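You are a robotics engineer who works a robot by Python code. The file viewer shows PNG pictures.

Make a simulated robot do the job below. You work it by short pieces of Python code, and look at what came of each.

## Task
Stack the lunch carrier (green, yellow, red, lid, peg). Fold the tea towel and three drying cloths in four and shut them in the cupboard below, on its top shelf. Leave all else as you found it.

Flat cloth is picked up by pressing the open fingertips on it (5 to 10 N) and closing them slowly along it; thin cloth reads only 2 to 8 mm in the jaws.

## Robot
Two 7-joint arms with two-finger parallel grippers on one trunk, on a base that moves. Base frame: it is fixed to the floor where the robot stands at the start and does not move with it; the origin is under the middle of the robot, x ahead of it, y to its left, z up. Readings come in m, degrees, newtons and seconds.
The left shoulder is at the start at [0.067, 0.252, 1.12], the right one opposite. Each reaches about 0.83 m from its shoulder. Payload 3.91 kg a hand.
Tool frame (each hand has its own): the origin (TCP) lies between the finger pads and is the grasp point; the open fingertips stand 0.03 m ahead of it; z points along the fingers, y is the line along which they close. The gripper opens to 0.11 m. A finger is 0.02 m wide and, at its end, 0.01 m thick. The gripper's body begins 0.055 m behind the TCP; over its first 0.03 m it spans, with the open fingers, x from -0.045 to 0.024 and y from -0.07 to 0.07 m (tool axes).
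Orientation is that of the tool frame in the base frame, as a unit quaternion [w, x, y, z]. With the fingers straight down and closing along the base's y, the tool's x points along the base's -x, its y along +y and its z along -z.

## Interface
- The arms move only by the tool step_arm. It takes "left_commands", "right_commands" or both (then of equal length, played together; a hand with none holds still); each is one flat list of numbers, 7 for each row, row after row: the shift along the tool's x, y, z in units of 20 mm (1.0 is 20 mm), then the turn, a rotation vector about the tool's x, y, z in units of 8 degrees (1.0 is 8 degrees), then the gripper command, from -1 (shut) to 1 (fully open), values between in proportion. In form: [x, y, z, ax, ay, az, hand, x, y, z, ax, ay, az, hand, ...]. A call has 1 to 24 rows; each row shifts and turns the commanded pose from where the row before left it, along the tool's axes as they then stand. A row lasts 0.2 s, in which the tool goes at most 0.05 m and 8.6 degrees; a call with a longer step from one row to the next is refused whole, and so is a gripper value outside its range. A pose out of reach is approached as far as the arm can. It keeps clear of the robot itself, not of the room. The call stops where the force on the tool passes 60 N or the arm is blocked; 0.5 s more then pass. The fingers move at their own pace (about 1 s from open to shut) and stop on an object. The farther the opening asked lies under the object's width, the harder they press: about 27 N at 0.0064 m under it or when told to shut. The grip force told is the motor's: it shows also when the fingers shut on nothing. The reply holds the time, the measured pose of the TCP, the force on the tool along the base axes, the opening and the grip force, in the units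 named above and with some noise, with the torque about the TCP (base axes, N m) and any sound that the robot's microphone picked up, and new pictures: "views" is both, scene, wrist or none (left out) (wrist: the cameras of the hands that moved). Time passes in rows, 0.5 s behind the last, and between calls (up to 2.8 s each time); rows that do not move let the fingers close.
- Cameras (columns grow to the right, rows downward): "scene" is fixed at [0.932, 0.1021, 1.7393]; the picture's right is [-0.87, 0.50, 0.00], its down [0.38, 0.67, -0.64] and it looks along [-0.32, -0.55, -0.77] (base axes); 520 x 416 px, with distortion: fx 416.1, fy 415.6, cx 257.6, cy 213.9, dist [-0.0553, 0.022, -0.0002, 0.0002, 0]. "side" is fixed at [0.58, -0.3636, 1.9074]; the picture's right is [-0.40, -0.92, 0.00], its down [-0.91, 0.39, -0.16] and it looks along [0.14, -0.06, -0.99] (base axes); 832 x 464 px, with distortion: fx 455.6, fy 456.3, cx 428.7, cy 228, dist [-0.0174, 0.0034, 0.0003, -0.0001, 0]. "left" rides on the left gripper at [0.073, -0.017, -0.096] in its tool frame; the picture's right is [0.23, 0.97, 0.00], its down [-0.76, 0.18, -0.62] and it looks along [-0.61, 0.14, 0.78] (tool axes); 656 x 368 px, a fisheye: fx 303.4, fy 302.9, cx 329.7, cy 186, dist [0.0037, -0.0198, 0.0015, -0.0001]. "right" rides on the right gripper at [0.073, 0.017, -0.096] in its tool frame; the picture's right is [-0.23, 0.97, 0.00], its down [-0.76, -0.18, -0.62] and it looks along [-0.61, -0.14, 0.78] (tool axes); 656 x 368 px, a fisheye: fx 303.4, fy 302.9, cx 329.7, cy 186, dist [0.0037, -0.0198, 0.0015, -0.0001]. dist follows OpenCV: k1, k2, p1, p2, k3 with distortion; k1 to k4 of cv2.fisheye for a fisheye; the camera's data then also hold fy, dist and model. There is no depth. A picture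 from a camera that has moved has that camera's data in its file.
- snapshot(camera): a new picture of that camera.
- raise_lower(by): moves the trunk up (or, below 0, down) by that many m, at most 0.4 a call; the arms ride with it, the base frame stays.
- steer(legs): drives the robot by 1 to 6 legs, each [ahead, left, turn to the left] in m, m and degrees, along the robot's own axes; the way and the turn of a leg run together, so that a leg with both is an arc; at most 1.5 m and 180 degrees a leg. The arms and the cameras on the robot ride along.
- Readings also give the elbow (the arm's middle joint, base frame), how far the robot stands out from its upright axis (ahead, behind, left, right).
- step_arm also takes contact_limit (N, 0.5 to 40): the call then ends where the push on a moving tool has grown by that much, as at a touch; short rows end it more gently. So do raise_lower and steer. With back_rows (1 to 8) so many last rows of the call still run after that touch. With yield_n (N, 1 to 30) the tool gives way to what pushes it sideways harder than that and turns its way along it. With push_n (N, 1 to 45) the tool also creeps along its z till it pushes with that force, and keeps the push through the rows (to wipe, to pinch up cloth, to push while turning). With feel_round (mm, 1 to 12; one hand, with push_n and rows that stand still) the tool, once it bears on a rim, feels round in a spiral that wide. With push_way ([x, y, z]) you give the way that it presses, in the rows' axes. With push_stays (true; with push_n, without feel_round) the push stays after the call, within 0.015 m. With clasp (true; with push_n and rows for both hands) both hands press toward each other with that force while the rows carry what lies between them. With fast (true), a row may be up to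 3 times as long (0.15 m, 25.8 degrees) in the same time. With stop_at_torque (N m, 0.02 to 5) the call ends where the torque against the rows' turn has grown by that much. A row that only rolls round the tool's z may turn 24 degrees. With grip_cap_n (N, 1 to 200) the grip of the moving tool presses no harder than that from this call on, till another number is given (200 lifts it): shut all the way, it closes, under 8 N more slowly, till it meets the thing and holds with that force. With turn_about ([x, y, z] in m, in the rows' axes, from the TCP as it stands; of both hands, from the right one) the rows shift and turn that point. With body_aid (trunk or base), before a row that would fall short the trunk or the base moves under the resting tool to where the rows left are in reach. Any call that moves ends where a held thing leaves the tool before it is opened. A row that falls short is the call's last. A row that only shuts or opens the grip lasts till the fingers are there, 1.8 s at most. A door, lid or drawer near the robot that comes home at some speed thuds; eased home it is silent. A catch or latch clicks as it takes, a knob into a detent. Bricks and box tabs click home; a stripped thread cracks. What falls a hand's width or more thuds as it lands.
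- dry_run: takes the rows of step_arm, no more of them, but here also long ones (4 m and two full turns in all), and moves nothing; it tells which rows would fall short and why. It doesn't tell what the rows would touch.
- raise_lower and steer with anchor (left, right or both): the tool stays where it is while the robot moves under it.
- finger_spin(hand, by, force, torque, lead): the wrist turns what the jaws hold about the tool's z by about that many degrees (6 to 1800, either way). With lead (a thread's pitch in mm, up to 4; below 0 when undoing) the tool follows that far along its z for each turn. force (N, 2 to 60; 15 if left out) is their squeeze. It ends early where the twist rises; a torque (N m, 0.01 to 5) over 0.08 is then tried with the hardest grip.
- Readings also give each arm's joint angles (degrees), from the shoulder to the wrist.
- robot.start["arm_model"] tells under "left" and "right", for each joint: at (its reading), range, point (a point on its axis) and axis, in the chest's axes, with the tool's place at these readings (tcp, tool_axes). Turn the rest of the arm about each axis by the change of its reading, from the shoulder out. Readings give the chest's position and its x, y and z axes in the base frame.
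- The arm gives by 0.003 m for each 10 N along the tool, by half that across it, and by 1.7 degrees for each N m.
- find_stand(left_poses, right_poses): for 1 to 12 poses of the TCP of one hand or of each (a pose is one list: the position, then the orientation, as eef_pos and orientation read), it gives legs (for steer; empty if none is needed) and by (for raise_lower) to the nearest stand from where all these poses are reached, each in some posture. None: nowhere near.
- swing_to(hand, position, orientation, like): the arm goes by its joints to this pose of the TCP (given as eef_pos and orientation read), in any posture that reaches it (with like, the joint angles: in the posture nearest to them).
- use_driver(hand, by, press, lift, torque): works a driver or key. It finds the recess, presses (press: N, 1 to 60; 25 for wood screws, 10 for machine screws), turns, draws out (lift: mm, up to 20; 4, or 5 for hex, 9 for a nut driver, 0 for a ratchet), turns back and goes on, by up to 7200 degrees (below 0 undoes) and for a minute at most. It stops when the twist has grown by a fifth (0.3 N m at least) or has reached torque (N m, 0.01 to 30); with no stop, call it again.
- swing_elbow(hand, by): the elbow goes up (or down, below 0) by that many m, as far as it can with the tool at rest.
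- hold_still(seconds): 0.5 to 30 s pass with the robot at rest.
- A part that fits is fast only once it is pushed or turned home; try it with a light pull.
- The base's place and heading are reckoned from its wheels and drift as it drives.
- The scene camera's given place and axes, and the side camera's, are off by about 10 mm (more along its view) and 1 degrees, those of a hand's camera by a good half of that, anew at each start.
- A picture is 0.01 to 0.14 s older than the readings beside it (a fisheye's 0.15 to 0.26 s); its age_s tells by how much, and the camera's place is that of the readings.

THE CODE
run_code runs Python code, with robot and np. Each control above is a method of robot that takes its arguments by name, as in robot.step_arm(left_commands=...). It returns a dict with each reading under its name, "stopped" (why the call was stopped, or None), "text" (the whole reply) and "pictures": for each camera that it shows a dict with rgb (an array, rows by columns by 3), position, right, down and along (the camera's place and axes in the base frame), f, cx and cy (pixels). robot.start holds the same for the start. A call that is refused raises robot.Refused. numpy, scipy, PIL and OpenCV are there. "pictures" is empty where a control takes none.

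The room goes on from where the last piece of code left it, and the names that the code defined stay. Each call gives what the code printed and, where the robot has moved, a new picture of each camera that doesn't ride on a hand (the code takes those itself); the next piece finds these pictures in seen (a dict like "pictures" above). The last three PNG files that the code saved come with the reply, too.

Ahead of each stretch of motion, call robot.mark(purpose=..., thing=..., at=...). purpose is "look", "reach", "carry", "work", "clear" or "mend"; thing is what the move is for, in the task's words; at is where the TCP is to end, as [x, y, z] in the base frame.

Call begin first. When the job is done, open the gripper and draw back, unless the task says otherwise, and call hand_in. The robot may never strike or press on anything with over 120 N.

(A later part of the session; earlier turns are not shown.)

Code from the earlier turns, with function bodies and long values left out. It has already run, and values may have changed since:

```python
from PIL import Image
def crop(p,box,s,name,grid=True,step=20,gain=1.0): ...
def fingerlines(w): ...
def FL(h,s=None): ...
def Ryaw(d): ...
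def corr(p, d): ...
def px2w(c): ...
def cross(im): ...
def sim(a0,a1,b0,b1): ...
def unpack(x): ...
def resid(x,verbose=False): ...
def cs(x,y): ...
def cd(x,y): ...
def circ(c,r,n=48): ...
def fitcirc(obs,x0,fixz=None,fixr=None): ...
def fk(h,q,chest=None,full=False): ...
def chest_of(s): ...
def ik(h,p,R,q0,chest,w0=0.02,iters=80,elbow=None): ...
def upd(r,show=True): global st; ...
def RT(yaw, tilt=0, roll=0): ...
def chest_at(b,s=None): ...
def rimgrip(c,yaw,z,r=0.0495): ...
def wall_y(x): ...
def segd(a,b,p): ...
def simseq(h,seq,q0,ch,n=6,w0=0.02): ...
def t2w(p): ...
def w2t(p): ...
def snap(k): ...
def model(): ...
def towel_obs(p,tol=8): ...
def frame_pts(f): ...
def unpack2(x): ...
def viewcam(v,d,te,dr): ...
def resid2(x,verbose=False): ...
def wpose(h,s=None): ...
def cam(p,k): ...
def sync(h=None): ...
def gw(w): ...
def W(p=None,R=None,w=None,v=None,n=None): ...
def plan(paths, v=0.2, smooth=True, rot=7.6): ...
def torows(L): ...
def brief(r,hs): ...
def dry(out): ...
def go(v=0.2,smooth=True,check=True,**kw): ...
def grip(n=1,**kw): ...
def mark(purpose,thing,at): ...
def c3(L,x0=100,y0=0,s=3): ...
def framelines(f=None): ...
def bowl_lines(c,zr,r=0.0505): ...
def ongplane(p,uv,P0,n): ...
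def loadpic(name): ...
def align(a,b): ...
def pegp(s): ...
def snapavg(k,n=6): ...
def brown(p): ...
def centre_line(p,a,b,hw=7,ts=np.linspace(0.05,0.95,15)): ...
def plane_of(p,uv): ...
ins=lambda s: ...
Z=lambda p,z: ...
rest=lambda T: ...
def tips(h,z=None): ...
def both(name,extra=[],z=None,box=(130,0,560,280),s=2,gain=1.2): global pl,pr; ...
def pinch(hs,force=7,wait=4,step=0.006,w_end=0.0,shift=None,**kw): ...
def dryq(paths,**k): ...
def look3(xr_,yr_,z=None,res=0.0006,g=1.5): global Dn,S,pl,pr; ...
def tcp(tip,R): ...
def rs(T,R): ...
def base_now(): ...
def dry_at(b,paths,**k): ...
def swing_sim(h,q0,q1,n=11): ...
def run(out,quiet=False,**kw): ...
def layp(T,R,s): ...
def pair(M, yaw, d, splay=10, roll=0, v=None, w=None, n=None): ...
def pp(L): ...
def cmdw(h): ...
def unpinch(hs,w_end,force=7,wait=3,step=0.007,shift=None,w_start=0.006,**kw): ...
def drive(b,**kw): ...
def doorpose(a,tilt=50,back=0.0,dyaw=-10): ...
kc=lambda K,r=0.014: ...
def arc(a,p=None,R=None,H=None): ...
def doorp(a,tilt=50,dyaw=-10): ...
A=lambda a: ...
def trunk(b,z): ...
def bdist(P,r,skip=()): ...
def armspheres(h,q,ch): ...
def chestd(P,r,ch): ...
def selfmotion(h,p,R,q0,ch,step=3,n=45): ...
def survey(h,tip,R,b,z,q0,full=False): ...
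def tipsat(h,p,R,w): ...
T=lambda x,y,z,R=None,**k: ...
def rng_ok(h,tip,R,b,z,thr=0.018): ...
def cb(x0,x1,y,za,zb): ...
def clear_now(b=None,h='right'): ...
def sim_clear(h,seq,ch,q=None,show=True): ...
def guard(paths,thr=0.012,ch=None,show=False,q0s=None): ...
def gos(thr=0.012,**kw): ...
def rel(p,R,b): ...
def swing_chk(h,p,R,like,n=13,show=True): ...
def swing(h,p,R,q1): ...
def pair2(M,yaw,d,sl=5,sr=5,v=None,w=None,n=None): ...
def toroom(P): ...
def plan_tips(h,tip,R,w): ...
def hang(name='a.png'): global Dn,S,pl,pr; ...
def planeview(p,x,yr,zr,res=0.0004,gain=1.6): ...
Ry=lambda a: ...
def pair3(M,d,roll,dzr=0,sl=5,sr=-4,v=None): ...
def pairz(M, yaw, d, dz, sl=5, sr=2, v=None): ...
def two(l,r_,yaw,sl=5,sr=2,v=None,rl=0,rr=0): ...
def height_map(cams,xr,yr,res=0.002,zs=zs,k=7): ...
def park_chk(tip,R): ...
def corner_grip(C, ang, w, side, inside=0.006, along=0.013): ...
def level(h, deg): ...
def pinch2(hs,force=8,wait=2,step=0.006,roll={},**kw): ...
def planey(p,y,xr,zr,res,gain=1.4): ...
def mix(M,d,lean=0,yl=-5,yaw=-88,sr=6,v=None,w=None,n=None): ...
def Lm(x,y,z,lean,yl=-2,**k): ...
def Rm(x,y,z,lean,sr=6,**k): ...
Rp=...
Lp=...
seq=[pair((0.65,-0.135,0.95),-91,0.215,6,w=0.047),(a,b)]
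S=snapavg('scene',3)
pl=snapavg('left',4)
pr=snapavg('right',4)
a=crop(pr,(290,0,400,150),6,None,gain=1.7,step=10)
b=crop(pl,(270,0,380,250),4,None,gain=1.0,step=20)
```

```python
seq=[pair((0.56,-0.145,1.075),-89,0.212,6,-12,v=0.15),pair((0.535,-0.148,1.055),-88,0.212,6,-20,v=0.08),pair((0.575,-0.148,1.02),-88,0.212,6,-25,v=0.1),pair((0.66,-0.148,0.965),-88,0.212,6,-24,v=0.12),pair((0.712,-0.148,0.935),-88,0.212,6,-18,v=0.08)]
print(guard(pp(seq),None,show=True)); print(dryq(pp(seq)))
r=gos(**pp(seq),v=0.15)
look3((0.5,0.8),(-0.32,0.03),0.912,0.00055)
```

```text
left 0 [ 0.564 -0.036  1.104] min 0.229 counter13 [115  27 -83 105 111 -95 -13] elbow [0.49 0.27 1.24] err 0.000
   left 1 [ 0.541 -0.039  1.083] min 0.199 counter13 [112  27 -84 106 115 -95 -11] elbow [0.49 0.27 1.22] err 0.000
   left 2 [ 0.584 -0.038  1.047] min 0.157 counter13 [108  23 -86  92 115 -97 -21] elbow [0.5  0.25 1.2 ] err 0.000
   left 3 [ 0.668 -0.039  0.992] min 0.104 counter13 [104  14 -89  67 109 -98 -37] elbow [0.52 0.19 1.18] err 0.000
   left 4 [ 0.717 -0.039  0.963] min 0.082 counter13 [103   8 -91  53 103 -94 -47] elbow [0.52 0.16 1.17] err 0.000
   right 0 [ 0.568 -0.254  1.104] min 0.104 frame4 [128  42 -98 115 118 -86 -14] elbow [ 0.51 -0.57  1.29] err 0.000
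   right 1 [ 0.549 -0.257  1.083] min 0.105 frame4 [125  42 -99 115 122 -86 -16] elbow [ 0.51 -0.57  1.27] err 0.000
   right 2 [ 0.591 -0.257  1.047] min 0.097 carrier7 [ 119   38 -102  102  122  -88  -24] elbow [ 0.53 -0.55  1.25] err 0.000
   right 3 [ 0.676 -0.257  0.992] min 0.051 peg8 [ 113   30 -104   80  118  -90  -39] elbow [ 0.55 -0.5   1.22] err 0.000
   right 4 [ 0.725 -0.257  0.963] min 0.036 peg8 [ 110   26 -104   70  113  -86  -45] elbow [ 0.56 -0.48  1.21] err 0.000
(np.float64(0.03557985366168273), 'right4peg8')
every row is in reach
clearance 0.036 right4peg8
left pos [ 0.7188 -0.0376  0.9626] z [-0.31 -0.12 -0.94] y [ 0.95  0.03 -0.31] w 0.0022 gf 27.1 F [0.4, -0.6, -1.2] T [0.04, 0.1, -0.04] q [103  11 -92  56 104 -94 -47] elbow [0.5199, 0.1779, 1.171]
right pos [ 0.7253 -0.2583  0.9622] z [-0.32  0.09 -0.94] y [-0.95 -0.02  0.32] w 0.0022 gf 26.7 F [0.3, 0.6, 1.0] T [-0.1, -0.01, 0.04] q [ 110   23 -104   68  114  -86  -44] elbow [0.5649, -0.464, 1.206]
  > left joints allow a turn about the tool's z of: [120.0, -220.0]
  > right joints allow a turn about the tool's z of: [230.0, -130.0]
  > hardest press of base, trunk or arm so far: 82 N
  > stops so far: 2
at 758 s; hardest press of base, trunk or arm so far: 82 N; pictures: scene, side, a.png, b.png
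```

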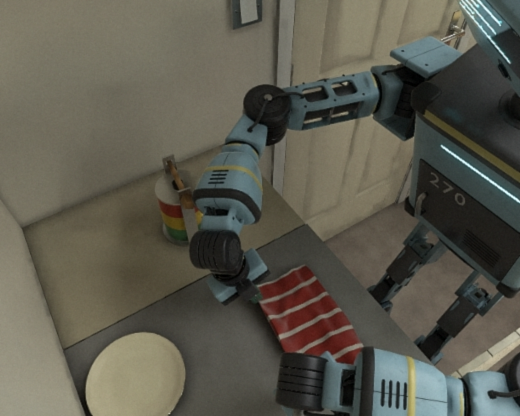

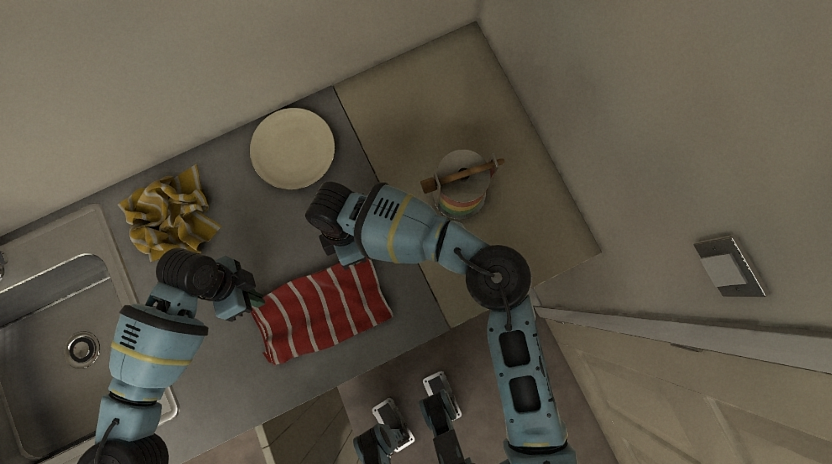

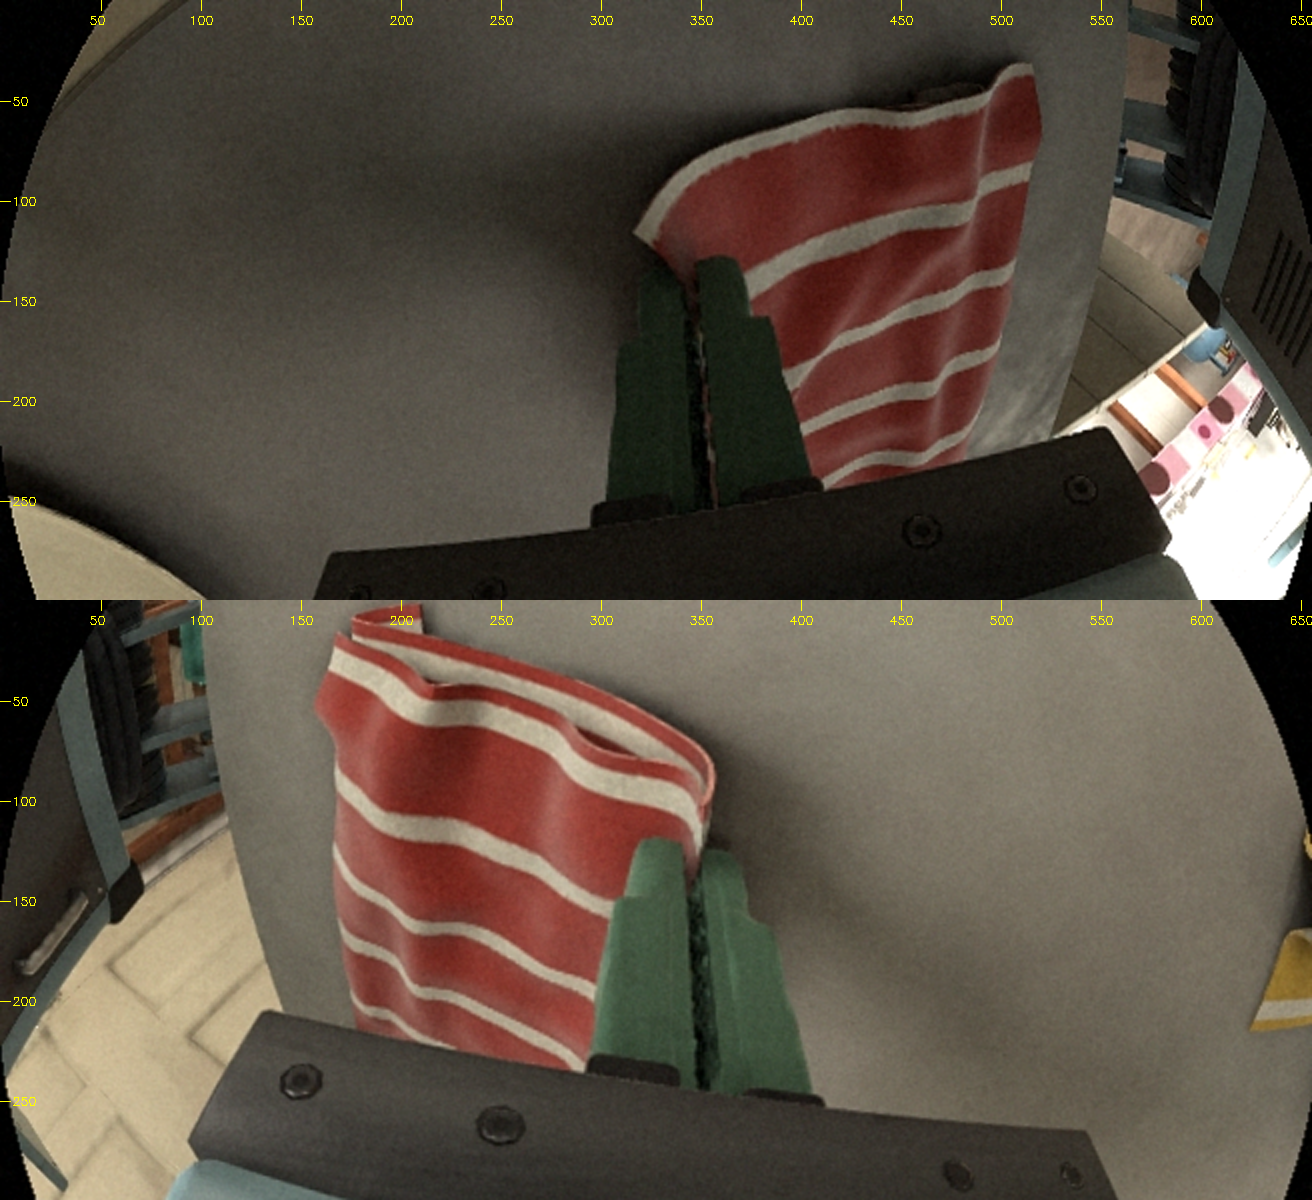

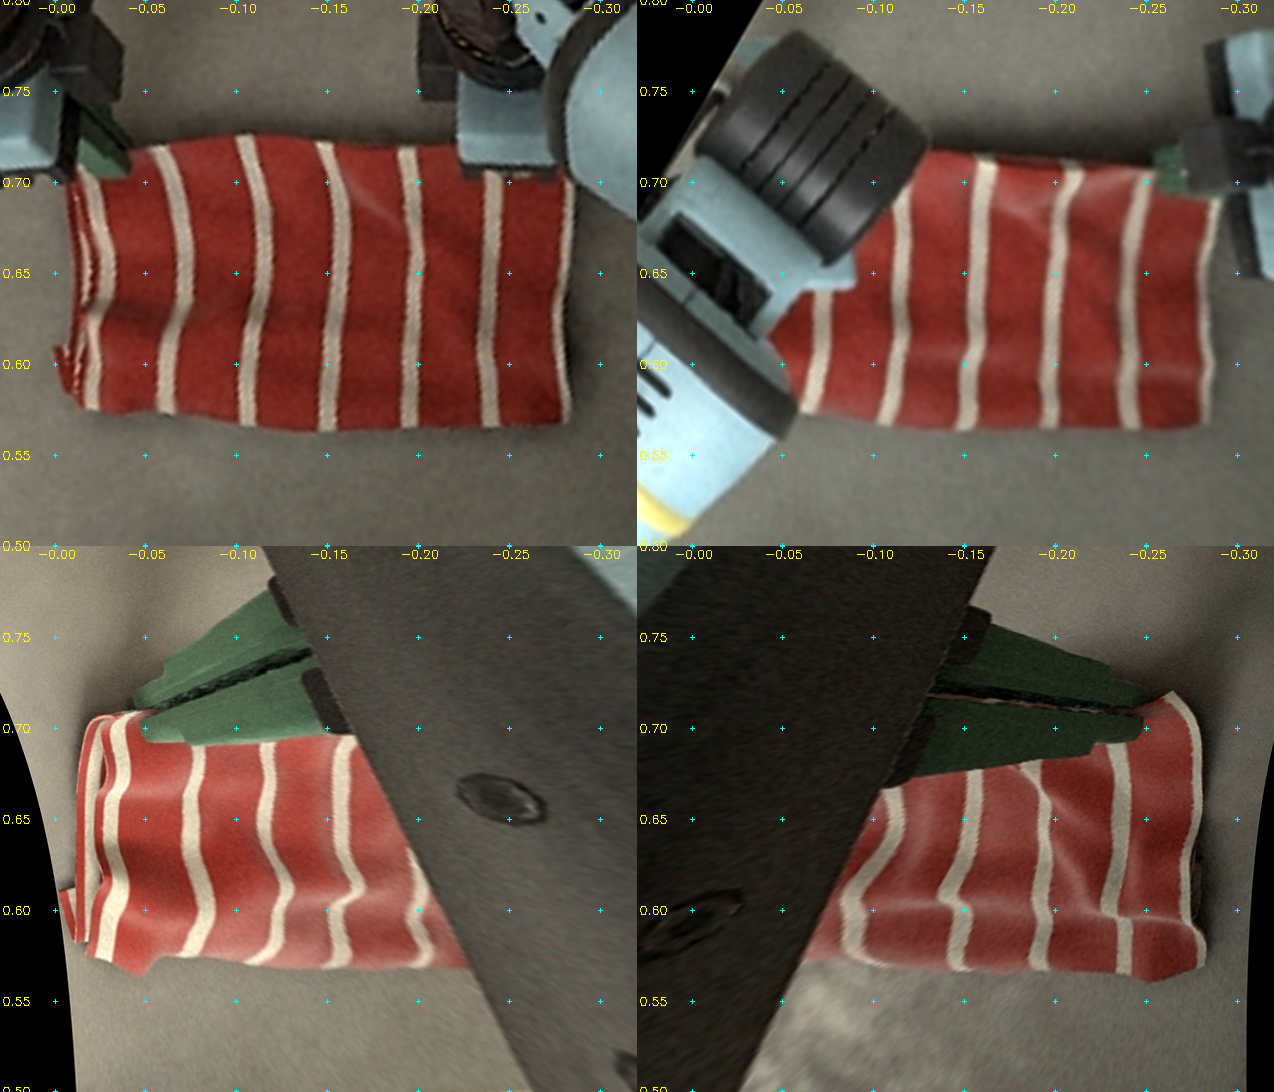

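```python
seq=[pair((0.71,-0.148,0.99),-88,0.212,6,-10,v=0.12),pair((0.72,-0.145,1.06),-88,0.212,6,5,v=0.14),pair((0.755,-0.143,1.095),-88,0.212,6,18,v=0.12)]
mark('mend','red cloth, tucked hem',seq[-1][1]['p'])
r=gos(**pp(seq),v=0.15)
S=snapavg('scene',3); pl=snapavg('left',3); pr=snapavg('right',3)
a=crop(pr,(290,0,450,150),4,None,gain=1.7,step=10); b=crop(pl,(230,0,390,150),4,None,gain=1.0,step=20)
Image.fromarray(np.hstack([a,b])).save('a.png')
Image.fromarray(crop(S,(200,220,390,416),4,None,gain=1.6)).save('b.png')
```

```text
clearance 0.054 right0peg12
left pos [ 0.7436 -0.0328  1.1232] z [ 0.3  -0.1  -0.95] y [0.95 0.03 0.3 ] w 0.0022 gf 27.2 F [0.3, -0.6, 0.2] T [0.07, 0.08, 0.03] q [119  24 -88  86  87 -82 -31] elbow [0.495, 0.2481, 1.2621]
right pos [ 0.7501 -0.2529  1.1223] z [ 0.3   0.11 -0.95] y [-0.95 -0.03 -0.31] w 0.0022 gf 26.6 F [-1.1, -0.8, -1.6] T [0.12, -0.17, 0.03] q [ 130   33 -102   94   94  -75  -26] elbow [0.531, -0.5168, 1.3059]
  > left joints allow a turn about the tool's z of: [140.0, -200.0]
  > right joints allow a turn about the tool's z of: [200.0, -140.0]
  > hardest press of base, trunk or arm so far: 82 N
  > stops so far: 2
at 761 s; hardest press of base, trunk or arm so far: 82 N; pictures: scene, side, a.png, b.png
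```

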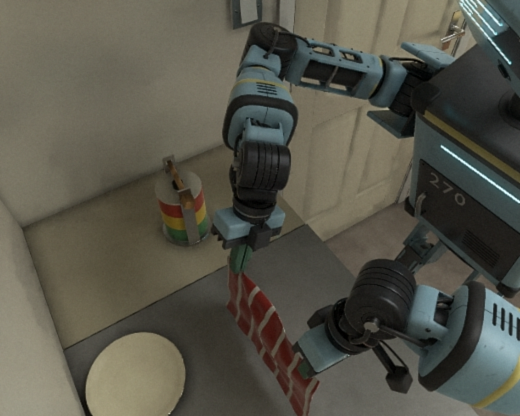

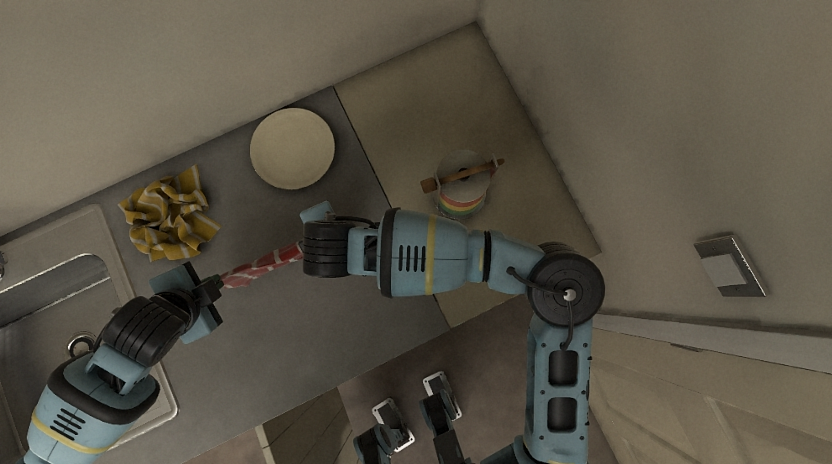

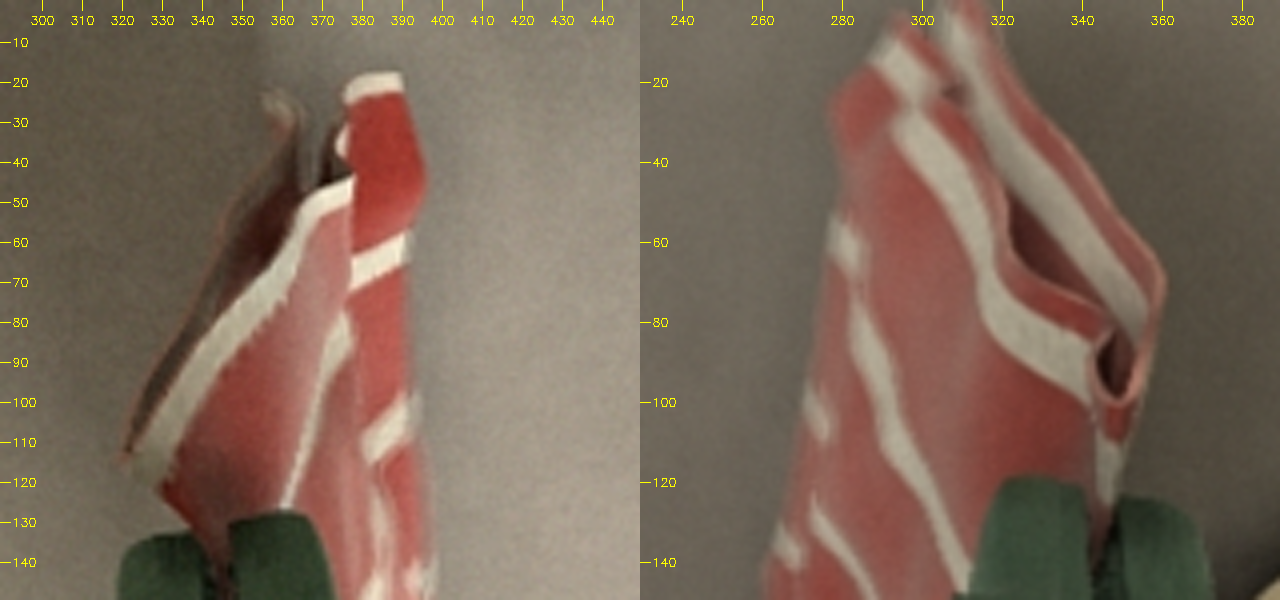

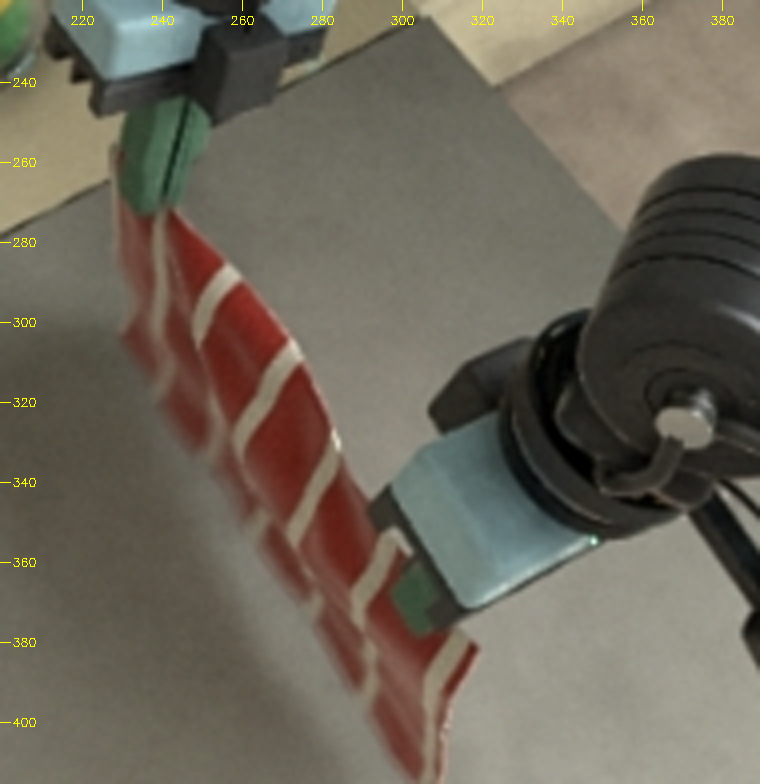

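```python
seq=[pair((0.62,-0.145,1.105),-88,0.212,6,2,v=0.18),pair((0.48,-0.146,1.10),-88,0.212,6,-12,v=0.16),pair((0.455,-0.146,1.085),-88,0.212,6,-15,v=0.07),pair((0.455,-0.146,1.02),-88,0.212,6,-18,v=0.1),pair((0.52,-0.146,0.99),-88,0.212,6,-22,v=0.12),pair((0.62,-0.146,0.955),-88,0.212,6,-22,v=0.13),pair((0.70,-0.146,0.933),-88,0.212,6,-16,v=0.1)]
mark('work','red cloth, first fold',seq[-1][1]['p'])
print(guard(pp(seq),None,show=True)); print(dryq(pp(seq)))
r=gos(**pp(seq),v=0.15)
look3((0.5,0.8),(-0.32,0.03),0.912,0.00055)
```

```text
left 0 [ 0.615 -0.036  1.135] min 0.247 door0 [121  27 -84 102 103 -92 -16] elbow [0.49 0.26 1.27] err 0.000
   left 1 [ 0.482 -0.037  1.129] min 0.247 door0 [120  31 -81 121 118 -92   0] elbow [0.47 0.29 1.27] err 0.000
   left 2 [ 0.459 -0.037  1.114] min 0.235 counter13 [118  32 -82 125 119 -90   3] elbow [0.47 0.29 1.26] err 0.000
   left 3 [ 0.46  -0.037  1.048] min 0.167 counter13 [111  32 -88 125 111 -86   0] elbow [0.48 0.29 1.22] err 0.000
   left 4 [ 0.527 -0.037  1.018] min 0.131 counter13 [107  29 -90 108 111 -89 -13] elbow [0.49 0.27 1.2 ] err 0.000
   left 5 [ 0.627 -0.037  0.983] min 0.096 counter13 [104  20 -92  82 108 -92 -30] elbow [0.51 0.23 1.18] err 0.000
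   left 6 [ 0.704 -0.037  0.962] min 0.082 counter13 [104  12 -92  62 103 -91 -42] elbow [0.52 0.18 1.17] err 0.000
   right 0 [ 0.623 -0.254  1.135] min 0.108 frame4 [134  41 -99 111 110 -84 -18] elbow [ 0.5  -0.56  1.31] err 0.000
   right 1 [ 0.49  -0.255  1.129] min 0.089 frame4 [135  45 -97 129 124 -83  -5] elbow [ 0.49 -0.58  1.31] err 0.000
   right 2 [ 0.467 -0.255  1.114] min 0.088 frame4 [133  45 -97 132 125 -80  -2] elbow [ 0.49 -0.58  1.31] err 0.000
   right 3 [ 0.468 -0.255  1.048] min 0.090 frame4 [ 126   44 -104  133  116  -75   -3] elbow [ 0.51 -0.58  1.27] err 0.000
   right 4 [ 0.535 -0.255  1.018] min 0.099 frame4 [ 120   42 -106  117  117  -79  -16] elbow [ 0.52 -0.56  1.25] err 0.000
   right 5 [ 0.635 -0.255  0.983] min 0.058 carrier7 [ 115   34 -106   93  117  -83  -32] elbow [ 0.54 -0.53  1.23] err 0.000
   right 6 [ 0.712 -0.255  0.962] min 0.040 peg8 [ 112   28 -107   76  113  -82  -42] elbow [ 0.56 -0.49  1.21] err 0.000
(np.float64(0.04007650498212255), 'right6peg8')
every row is in reach
clearance 0.040 right6peg8
left pos [ 0.7046 -0.0361  0.9608] z [-0.27 -0.12 -0.96] y [ 0.96  0.03 -0.28] w 0.0022 gf 26.5 F [0.5, -0.6, -1.1] T [0.04, 0.11, -0.03] q [104  15 -94  65 104 -90 -43] elbow [0.515, 0.1999, 1.1759]
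right pos [ 0.7108 -0.2564  0.9604] z [-0.28  0.09 -0.96] y [-0.96 -0.03  0.28] w 0.0022 gf 26.8 F [0.6, 0.1, 1.0] T [-0.04, 0.03, 0.02] q [ 111   26 -106   75  112  -82  -40] elbow [0.5611, -0.4779, 1.2121]
  > left joints allow a turn about the tool's z of: [130.0, -220.0]
  > right joints allow a turn about the tool's z of: [230.0, -130.0]
  > hardest press of base, trunk or arm so far: 82 N
  > stops so far: 2
at 769 s; hardest press of base, trunk or arm so far: 82 N; pictures: scene, side, a.png, b.png
```

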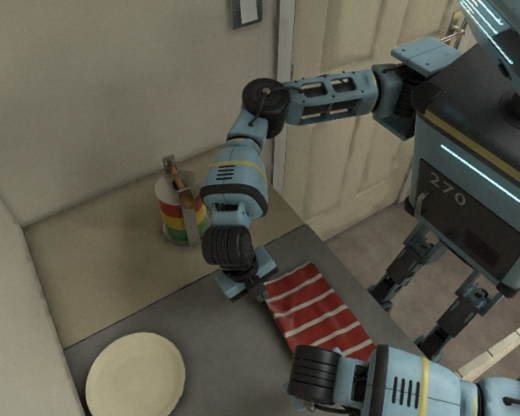

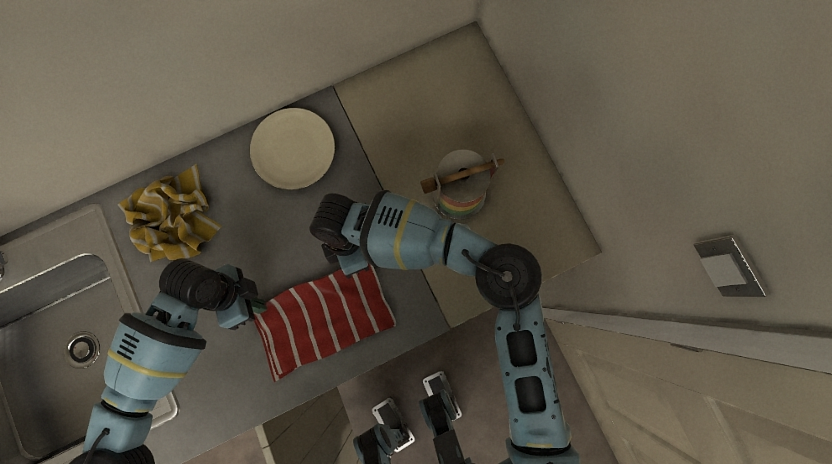

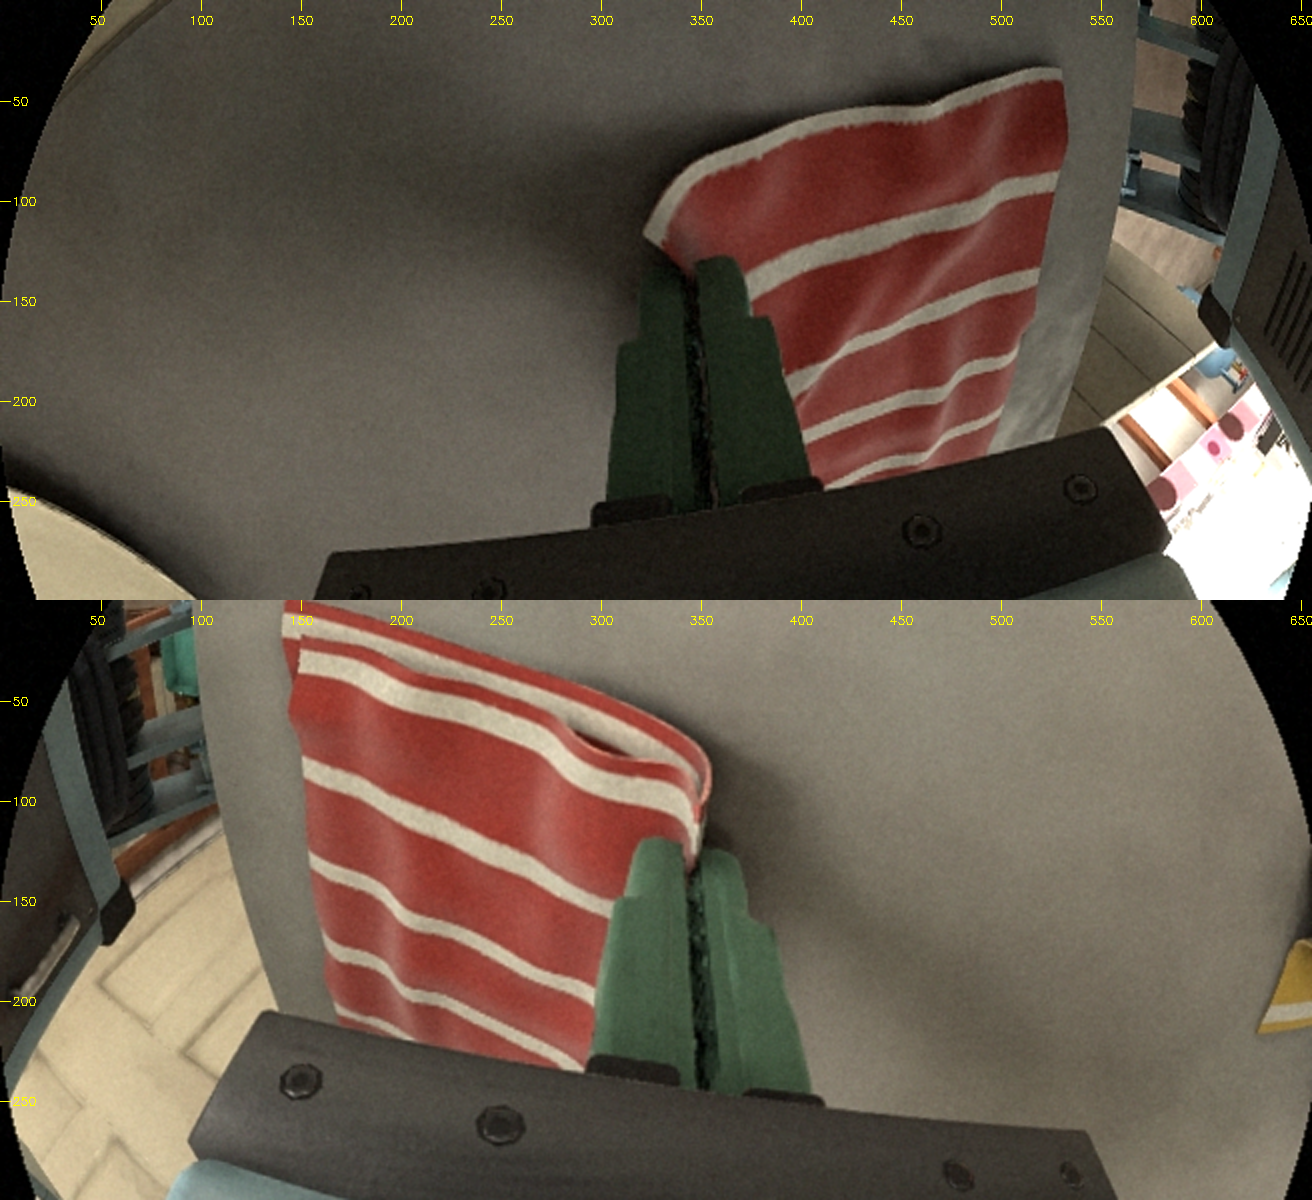

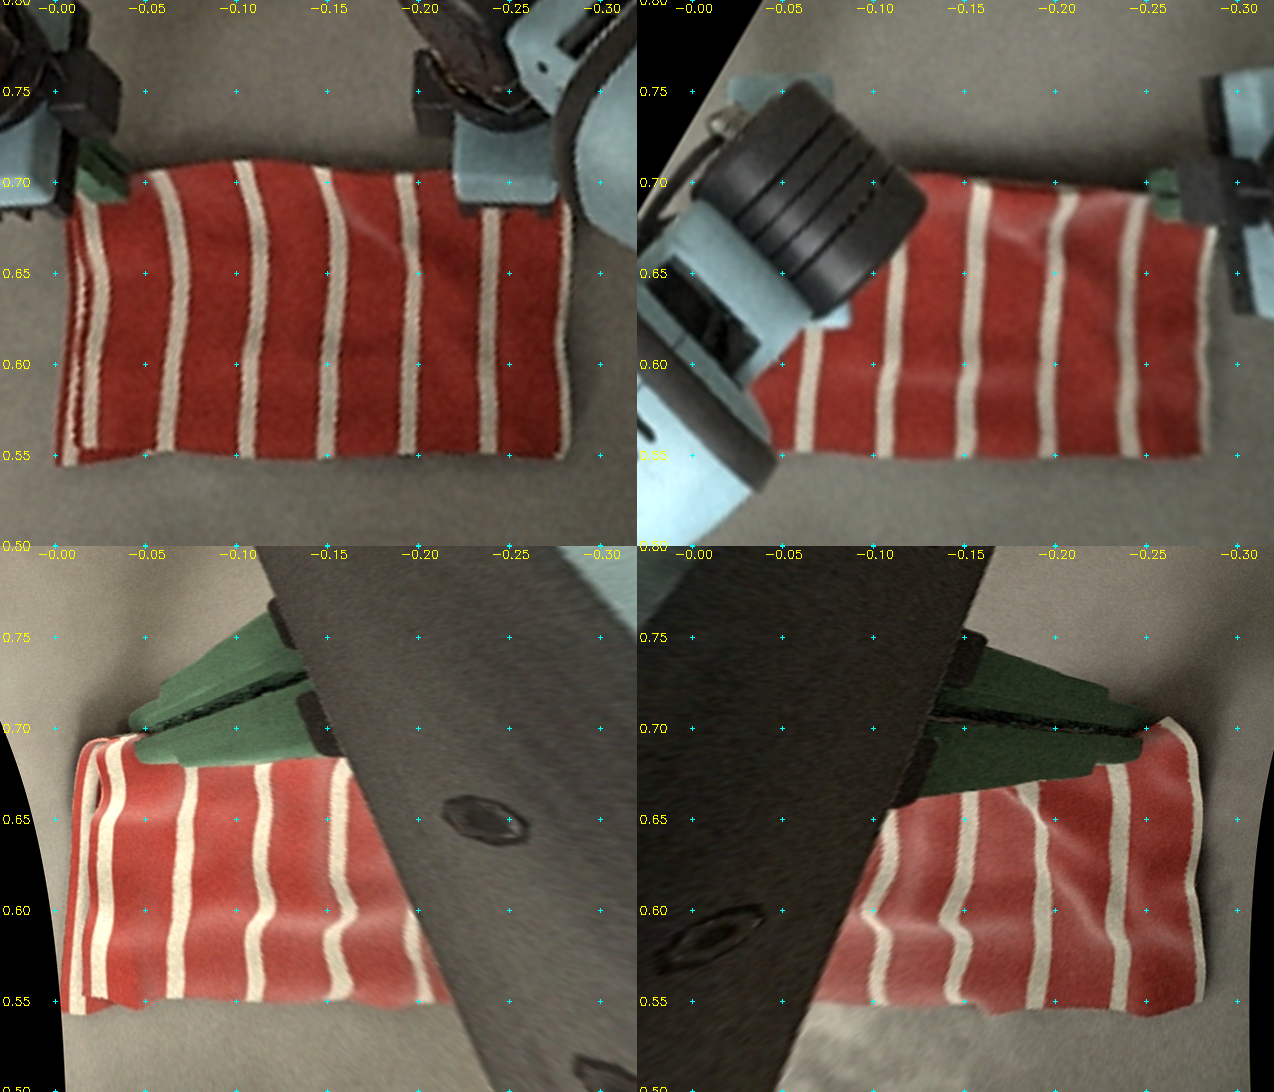

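```python
rel=[pair((0.706,-0.146,0.924),-88,0.212,6,-14,v=0.05),pair((0.712,-0.146,0.925),-88,0.212,6,-12,w=0.026,n=4),pair((0.728,-0.146,0.932),-88,0.212,6,-8,w=0.03,v=0.06),pair((0.728,-0.146,0.97),-88,0.212,6,-4,w=0.04,v=0.12)]
app=[pair((0.68,-0.144,1.0),-60,0.19,8,0,w=0.05),pair((0.64,-0.143,1.0),-25,0.15,11,0,w=0.05),pair((0.628,-0.143,0.975),0,0.112,12,0,w=0.05)]
fin=[pair((0.628,-0.143,0.917),0,0.11,12,0,w=0.05)]
print(guard(pp(rel+app+fin),None,show=True)); print(dryq(pp(rel+app+fin)))
```

```text
left 0 [ 0.709 -0.037  0.953] min 0.075 counter13 [104  12 -94  62 102 -88 -43] elbow [0.52 0.18 1.17] err 0.000
   left 1 [ 0.714 -0.037  0.954] min 0.077 counter13 [104  12 -94  63 101 -87 -43] elbow [0.52 0.18 1.18] err 0.000
   left 2 [ 0.728 -0.037  0.962] min 0.084 counter13 [105  12 -94  63  99 -85 -43] elbow [0.52 0.18 1.18] err 0.000
   left 3 [ 0.726 -0.037  1.   ] min 0.111 counter13 [109  15 -93  69  98 -85 -39] elbow [0.52 0.2  1.2 ] err 0.000
   left 4 [ 0.63  -0.058  1.03 ] min 0.142 counter13 [115  24 -95 102  93 -78  13] elbow [0.5  0.25 1.24] err 0.000
   left 5 [ 0.567 -0.109  1.029] min 0.164 counter14 [117  17 -96 114  85 -79  68] elbow [0.51 0.21 1.25] err 0.000
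   left 6 [ 0.566 -0.143  1.004] min 0.139 counter14 [115   8 -99 109  81 -82  97] elbow [0.52 0.16 1.24] err 0.000
   left 7 [ 0.567 -0.143  0.946] min 0.081 counter14 [ 110    7 -104  108   75  -78   98] elbow [0.52 0.16 1.21] err 0.000
   right 0 [ 0.717 -0.255  0.953] min 0.037 peg8 [ 111   28 -106   76  110  -80  -42] elbow [ 0.56 -0.49  1.21] err 0.000
   right 1 [ 0.722 -0.255  0.954] min 0.037 peg8 [ 111   28 -106   77  109  -79  -42] elbow [ 0.56 -0.49  1.21] err 0.000
   right 2 [ 0.736 -0.255  0.962] min 0.040 peg8 [ 112   28 -106   77  107  -77  -42] elbow [ 0.56 -0.49  1.22] err 0.000
   right 3 [ 0.734 -0.255  1.   ] min 0.052 peg12 [ 117   31 -106   82  105  -77  -38] elbow [ 0.55 -0.51  1.24] err 0.000
   right 4 [ 0.73 -0.23  1.03] min 0.062 peg12 [ 117   29 -102   82  106  -80  -64] elbow [ 0.55 -0.49  1.25] err 0.000
   right 5 [ 0.713 -0.177  1.029] min 0.102 peg12 [115  20 -98  75 108 -86 -96] elbow [ 0.57 -0.44  1.24] err 0.000
   right 6 [ 0.69  -0.143  1.004] min 0.107 carrier4 [ 112   13  -99   74  106  -89 -116] elbow [ 0.57 -0.41  1.22] err 0.000
   right 7 [ 0.689 -0.143  0.946] min 0.081 counter13 [ 107   13 -101   72  103  -84 -117] elbow [ 0.57 -0.4   1.19] err 0.000
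(np.float64(0.03674548885612659), 'right0peg8')
every row is in reach
at 769 s; hardest press of base, trunk or arm so far: 82 N; pictures: scene, side
```

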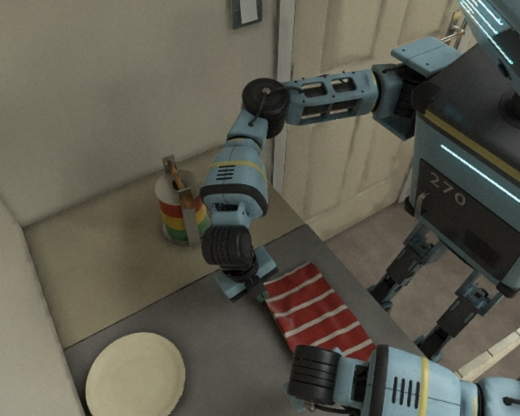

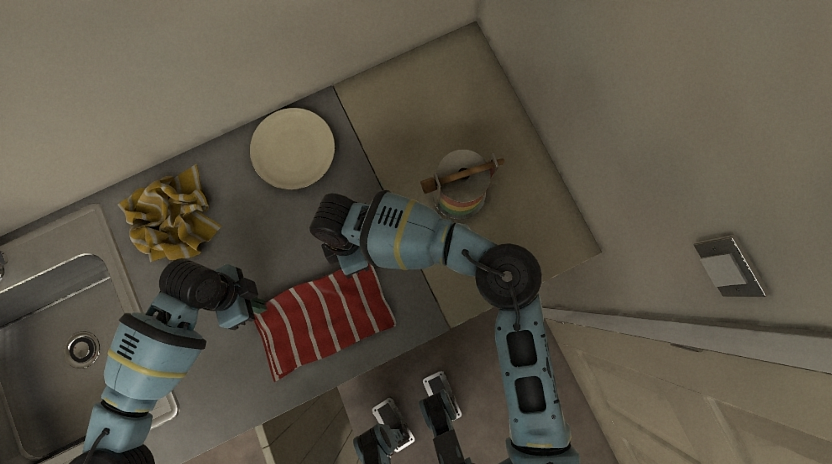

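```python
mark('clear','red cloth, first fold',rel[-1][1]['p'])
r=gos(**pp(rel),v=0.12)
mark('reach','red cloth, middle stripe',fin[0][1]['p'])
r=gos(**pp(app),v=0.2)
look3((0.5,0.8),(-0.32,0.03),0.912,0.00055)
```

```text
clearance 0.037 right0peg8
left pos [ 0.7271 -0.0351  0.9991] z [-0.07 -0.11 -0.99] y [ 1.    0.03 -0.08] w 0.0403 gf 0.1 F [0.2, -0.6, -0.4] T [0.07, 0.05, -0.01] q [109  18 -94  72  99 -84 -39] elbow [0.5118, 0.216, 1.2029]
right pos [ 0.7339 -0.256   0.9988] z [-0.08  0.1  -0.99] y [-1.   -0.03  0.08] w 0.0403 gf 0.2 F [0.1, -0.4, 0.1] T [0.03, 0.01, 0.01] q [ 117   28 -106   82  106  -78  -36] elbow [0.5548, -0.4909, 1.2401]
  > left joints allow a turn about the tool's z of: [130.0, -210.0]
  > right joints allow a turn about the tool's z of: [220.0, -130.0]
  > hardest press of base, trunk or arm so far: 82 N
  > stops so far: 2
clearance 0.072 right0peg12
left pos [ 0.567  -0.1422  1.0042] z [ 0.2  -0.   -0.98] y [ 0.  1. -0.] w 0.0503 gf 0.0 F [0.7, 0.0, 0.1] T [0.0, 0.09, 0.02] q [114  12 -98 112  80 -83  97] elbow [0.52, 0.1831, 1.229]
right pos [ 0.6906 -0.1435  1.0031] z [-0.21 -0.01 -0.98] y [-0.   -1.    0.01] w 0.0503 gf 0.0 F [0.5, -0.4, 0.8] T [0.04, 0.04, 0.01] q [ 113   10  -99   71  107  -89 -116] elbow [0.573, -0.3871, 1.222]
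  > left joints allow a turn about the tool's z of: [270.0, -80.0]
  > right joints allow a turn about the tool's z of: [310.0, -50.0]
  > hardest press of base, trunk or arm so far: 82 N
  > stops so far: 2
at 775 s; hardest press of base, trunk or arm so far: 82 N; pictures: scene, side, a.png, b.png
```

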